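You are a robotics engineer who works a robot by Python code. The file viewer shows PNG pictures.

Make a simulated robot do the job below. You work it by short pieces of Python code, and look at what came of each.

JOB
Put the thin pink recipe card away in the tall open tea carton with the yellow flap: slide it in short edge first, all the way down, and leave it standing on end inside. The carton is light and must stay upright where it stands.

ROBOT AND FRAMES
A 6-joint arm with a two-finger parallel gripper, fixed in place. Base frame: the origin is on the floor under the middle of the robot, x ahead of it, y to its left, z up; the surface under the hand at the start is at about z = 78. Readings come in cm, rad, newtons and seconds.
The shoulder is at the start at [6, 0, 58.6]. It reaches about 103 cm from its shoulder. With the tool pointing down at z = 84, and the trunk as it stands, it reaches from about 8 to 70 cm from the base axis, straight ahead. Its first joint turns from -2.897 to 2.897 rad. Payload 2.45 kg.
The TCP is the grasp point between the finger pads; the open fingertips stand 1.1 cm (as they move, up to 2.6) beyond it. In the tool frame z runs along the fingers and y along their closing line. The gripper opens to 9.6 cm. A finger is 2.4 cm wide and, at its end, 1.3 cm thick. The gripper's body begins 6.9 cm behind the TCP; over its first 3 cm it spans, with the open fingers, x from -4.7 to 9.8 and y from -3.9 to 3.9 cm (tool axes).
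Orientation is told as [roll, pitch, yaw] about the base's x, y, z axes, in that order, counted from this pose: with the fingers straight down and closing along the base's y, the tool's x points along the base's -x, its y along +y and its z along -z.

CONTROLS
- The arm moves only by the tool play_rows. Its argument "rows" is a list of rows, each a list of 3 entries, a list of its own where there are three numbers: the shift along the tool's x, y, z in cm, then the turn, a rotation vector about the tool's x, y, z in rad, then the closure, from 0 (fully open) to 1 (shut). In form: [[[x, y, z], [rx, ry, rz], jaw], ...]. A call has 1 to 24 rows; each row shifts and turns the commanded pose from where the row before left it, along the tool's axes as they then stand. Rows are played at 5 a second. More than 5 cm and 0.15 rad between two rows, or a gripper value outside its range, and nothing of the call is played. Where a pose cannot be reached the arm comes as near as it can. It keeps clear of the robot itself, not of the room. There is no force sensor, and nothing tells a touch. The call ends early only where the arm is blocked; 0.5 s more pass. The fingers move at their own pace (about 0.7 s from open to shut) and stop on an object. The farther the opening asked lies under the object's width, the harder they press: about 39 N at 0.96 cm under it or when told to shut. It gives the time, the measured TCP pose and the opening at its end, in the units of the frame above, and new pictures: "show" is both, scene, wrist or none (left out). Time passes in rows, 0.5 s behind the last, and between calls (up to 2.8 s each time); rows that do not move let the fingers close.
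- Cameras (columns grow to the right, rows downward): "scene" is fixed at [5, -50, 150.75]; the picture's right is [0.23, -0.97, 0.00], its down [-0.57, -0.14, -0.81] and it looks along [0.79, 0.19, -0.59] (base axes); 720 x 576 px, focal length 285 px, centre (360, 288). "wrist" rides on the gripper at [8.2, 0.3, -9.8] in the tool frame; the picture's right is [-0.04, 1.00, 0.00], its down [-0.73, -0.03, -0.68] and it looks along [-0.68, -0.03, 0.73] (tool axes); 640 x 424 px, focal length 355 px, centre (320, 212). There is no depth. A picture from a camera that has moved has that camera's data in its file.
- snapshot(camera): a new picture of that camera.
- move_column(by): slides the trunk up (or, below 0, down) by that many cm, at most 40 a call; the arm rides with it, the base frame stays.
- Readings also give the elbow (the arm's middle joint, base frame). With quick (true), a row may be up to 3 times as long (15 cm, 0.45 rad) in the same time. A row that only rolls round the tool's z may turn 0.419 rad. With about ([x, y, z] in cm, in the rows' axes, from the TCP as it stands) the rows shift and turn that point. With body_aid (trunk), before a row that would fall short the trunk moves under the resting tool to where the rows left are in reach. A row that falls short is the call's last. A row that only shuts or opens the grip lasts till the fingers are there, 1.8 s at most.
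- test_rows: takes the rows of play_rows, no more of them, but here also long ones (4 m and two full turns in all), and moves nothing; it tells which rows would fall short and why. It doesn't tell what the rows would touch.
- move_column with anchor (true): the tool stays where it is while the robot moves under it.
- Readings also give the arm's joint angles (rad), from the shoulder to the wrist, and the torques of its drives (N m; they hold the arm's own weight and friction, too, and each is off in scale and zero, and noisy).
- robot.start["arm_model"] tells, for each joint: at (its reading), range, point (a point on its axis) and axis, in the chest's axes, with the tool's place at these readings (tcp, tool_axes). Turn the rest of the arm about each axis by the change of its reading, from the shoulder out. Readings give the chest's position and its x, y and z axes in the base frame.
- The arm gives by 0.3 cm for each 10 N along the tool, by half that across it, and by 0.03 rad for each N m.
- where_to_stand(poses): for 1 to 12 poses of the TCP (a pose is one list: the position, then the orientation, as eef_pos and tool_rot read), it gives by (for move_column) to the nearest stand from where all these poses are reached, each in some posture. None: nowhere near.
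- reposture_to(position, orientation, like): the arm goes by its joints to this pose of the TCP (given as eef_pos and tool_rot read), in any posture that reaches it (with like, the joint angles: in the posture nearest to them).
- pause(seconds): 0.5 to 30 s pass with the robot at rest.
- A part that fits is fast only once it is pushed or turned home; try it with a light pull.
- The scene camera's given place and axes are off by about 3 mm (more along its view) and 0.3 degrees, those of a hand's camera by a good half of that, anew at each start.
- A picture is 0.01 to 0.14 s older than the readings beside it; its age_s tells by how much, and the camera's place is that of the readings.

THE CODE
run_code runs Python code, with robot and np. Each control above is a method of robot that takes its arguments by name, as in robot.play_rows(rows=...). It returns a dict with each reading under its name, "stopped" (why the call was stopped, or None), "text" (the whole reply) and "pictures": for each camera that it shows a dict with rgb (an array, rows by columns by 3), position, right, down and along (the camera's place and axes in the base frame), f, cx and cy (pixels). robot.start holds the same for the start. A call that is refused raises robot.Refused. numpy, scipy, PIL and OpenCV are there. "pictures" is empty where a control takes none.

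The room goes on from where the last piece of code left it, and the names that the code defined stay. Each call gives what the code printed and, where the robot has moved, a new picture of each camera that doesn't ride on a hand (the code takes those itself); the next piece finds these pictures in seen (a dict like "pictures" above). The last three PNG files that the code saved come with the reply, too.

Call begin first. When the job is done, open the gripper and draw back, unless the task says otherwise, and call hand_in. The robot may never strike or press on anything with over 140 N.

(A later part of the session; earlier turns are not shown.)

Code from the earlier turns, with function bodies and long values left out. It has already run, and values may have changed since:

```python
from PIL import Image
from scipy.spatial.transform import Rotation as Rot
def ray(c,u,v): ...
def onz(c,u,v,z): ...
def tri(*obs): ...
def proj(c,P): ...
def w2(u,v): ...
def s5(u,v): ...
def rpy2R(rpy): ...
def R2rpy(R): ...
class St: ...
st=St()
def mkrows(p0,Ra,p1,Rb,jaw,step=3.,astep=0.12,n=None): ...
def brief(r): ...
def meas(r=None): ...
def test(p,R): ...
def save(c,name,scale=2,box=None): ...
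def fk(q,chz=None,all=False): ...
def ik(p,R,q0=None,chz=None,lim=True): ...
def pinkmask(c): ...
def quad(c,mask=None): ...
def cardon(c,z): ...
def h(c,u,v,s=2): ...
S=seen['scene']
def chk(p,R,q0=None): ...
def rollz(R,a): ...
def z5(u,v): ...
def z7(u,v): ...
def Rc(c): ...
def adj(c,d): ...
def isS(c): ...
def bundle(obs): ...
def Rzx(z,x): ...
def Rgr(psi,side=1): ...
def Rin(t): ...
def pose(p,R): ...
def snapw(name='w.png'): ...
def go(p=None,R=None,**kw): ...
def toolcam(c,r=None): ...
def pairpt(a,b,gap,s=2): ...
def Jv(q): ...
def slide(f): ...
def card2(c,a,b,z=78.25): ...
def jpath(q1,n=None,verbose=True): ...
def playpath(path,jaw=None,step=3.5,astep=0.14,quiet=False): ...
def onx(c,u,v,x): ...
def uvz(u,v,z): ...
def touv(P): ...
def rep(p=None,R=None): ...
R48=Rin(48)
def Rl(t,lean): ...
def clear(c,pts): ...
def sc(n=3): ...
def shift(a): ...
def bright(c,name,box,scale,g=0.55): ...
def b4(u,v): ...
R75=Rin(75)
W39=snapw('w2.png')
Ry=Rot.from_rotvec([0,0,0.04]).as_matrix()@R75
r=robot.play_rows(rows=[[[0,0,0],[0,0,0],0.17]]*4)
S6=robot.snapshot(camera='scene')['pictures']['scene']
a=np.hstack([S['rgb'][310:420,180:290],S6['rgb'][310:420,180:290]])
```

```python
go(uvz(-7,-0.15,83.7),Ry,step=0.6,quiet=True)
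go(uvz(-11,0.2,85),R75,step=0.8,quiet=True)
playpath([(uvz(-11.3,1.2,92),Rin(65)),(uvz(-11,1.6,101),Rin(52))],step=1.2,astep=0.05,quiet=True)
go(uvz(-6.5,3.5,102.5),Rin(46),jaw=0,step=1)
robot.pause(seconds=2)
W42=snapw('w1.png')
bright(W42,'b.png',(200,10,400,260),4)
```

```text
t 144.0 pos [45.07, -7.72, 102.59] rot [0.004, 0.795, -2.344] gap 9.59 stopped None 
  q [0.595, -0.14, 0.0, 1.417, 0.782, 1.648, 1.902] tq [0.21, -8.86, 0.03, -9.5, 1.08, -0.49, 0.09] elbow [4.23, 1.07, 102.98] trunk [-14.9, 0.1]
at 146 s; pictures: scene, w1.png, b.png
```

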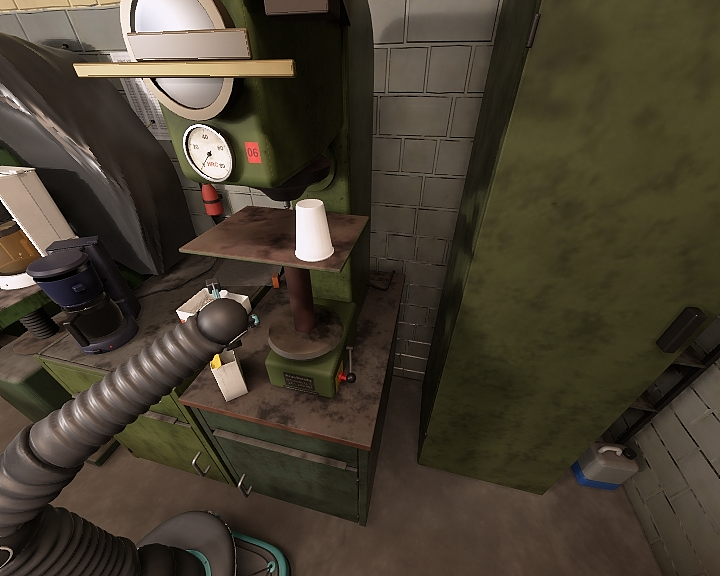

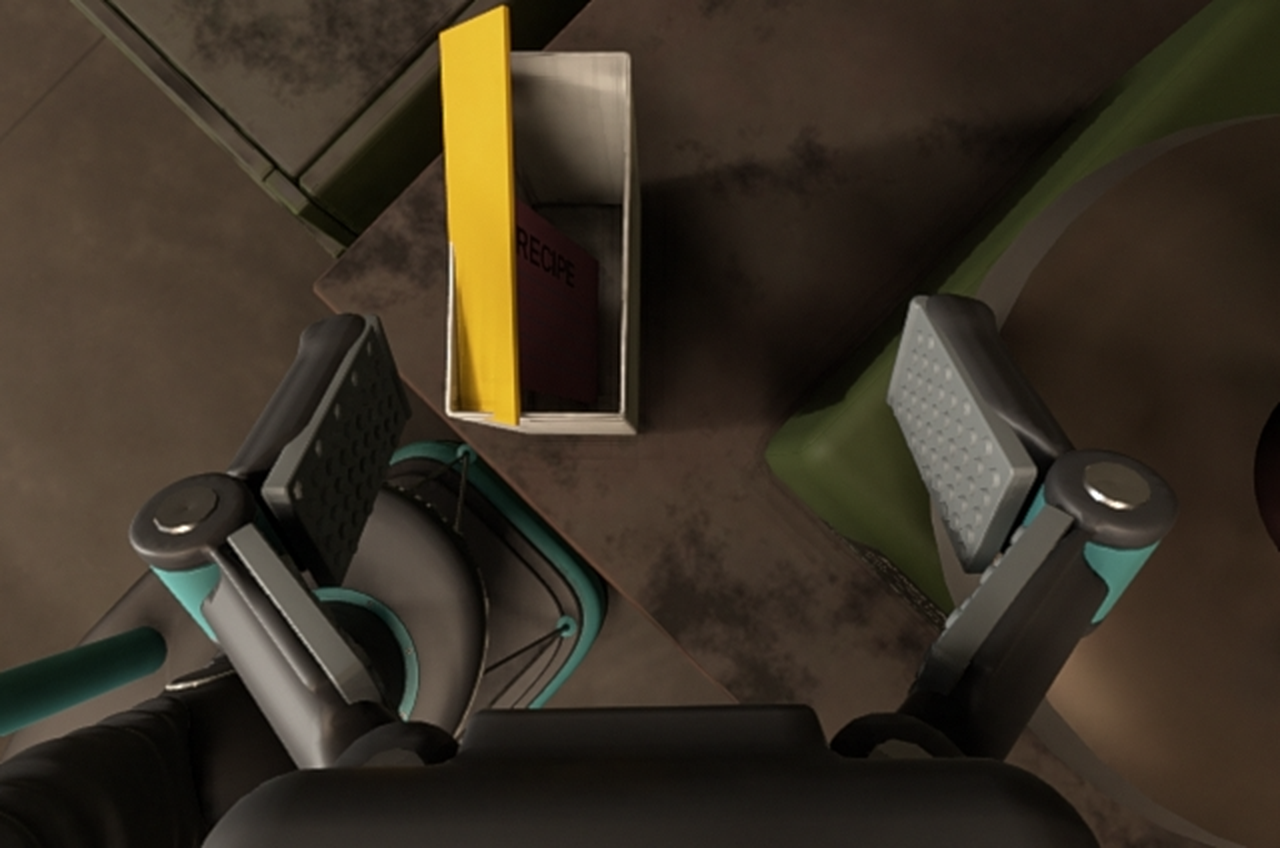

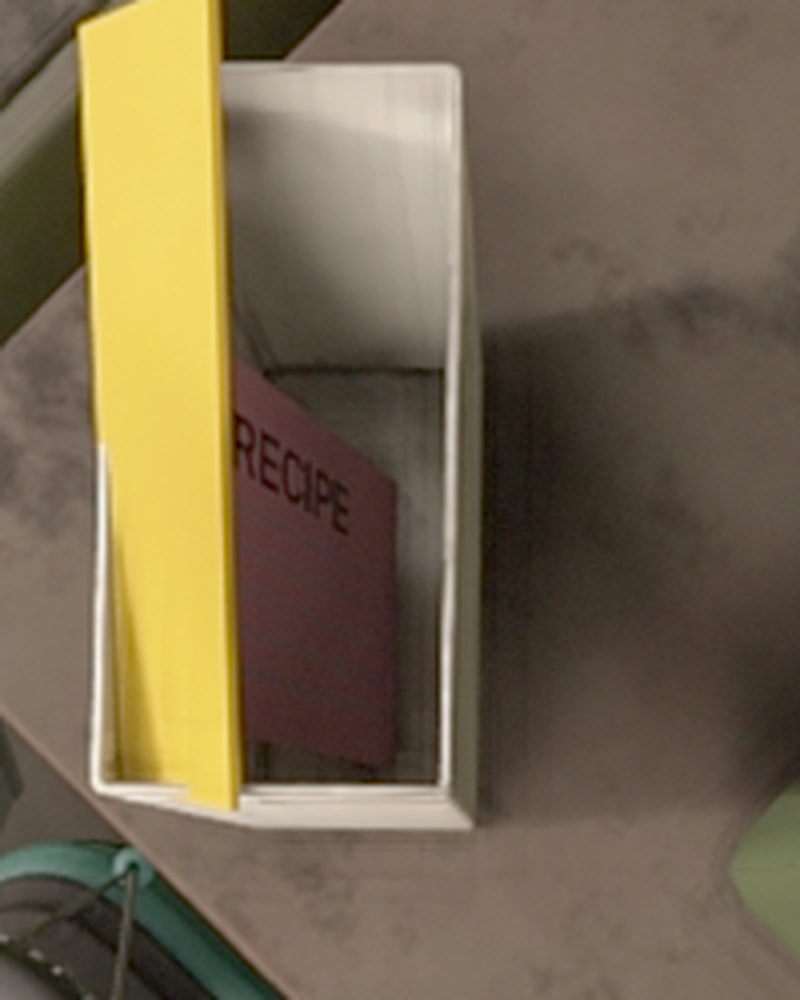

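```python
def b4(u,v): return (W42,200+(u+.5)/4-.5,10+(v+.5)/4-.5)
for n,u,z in [('NL',(92,792),92),('NR',(450,797),92),('FR',(462,65),91.8),('card B',(397,483),78.4),('card A',(393,770),78.4)]:
    print(n,touv(onz(*b4(*u),z)))
go(uvz(-11,1,105),R48,step=1.5,quiet=True)
go([31,14,109],R48,step=2)
robot.pause(seconds=2)
S7=robot.snapshot(camera='scene')['pictures']['scene']
a=np.hstack([S['rgb'][180:430,20:380],S7['rgb'][180:430,20:380]])
Image.fromarray(a).resize((1440,500),Image.LANCZOS).save('a.png')
```

```text
NL [-5.98 -3.1  92.  ]
NR [-6.21  2.88 92.  ]
FR [ 6.39  3.37 91.8 ]
card B [ 2.96  1.06 78.4 ]
card A [-4.66  0.8  78.4 ]
t 150.1 pos [31.11, 13.99, 108.84] rot [0.004, 0.834, -2.349] gap 9.59 stopped None 
  q [-0.161, -0.501, 0.0, 1.503, 0.456, 1.426, 2.615] tq [0.71, 1.23, 0.1, -8.76, 0.57, -0.93, 0.03] elbow [-10.26, -2.55, 99.9] trunk [-14.9, 0.1]
at 152 s; pictures: scene, a.png
```

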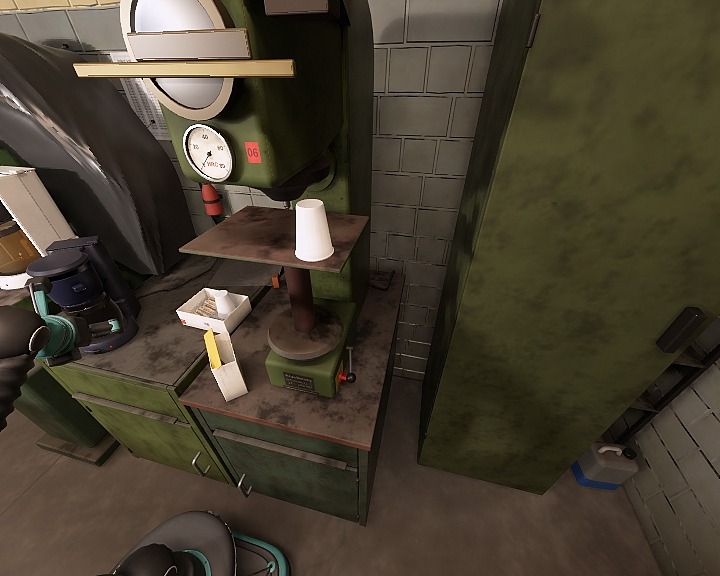

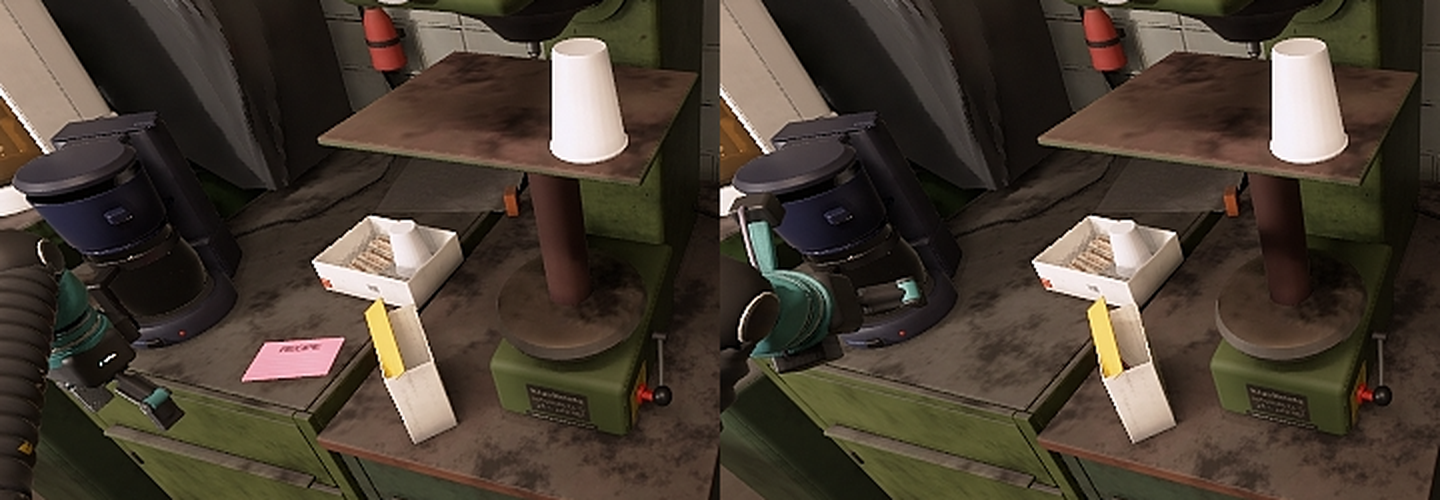

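Request:
hand_in()

```text
Handed in.
```

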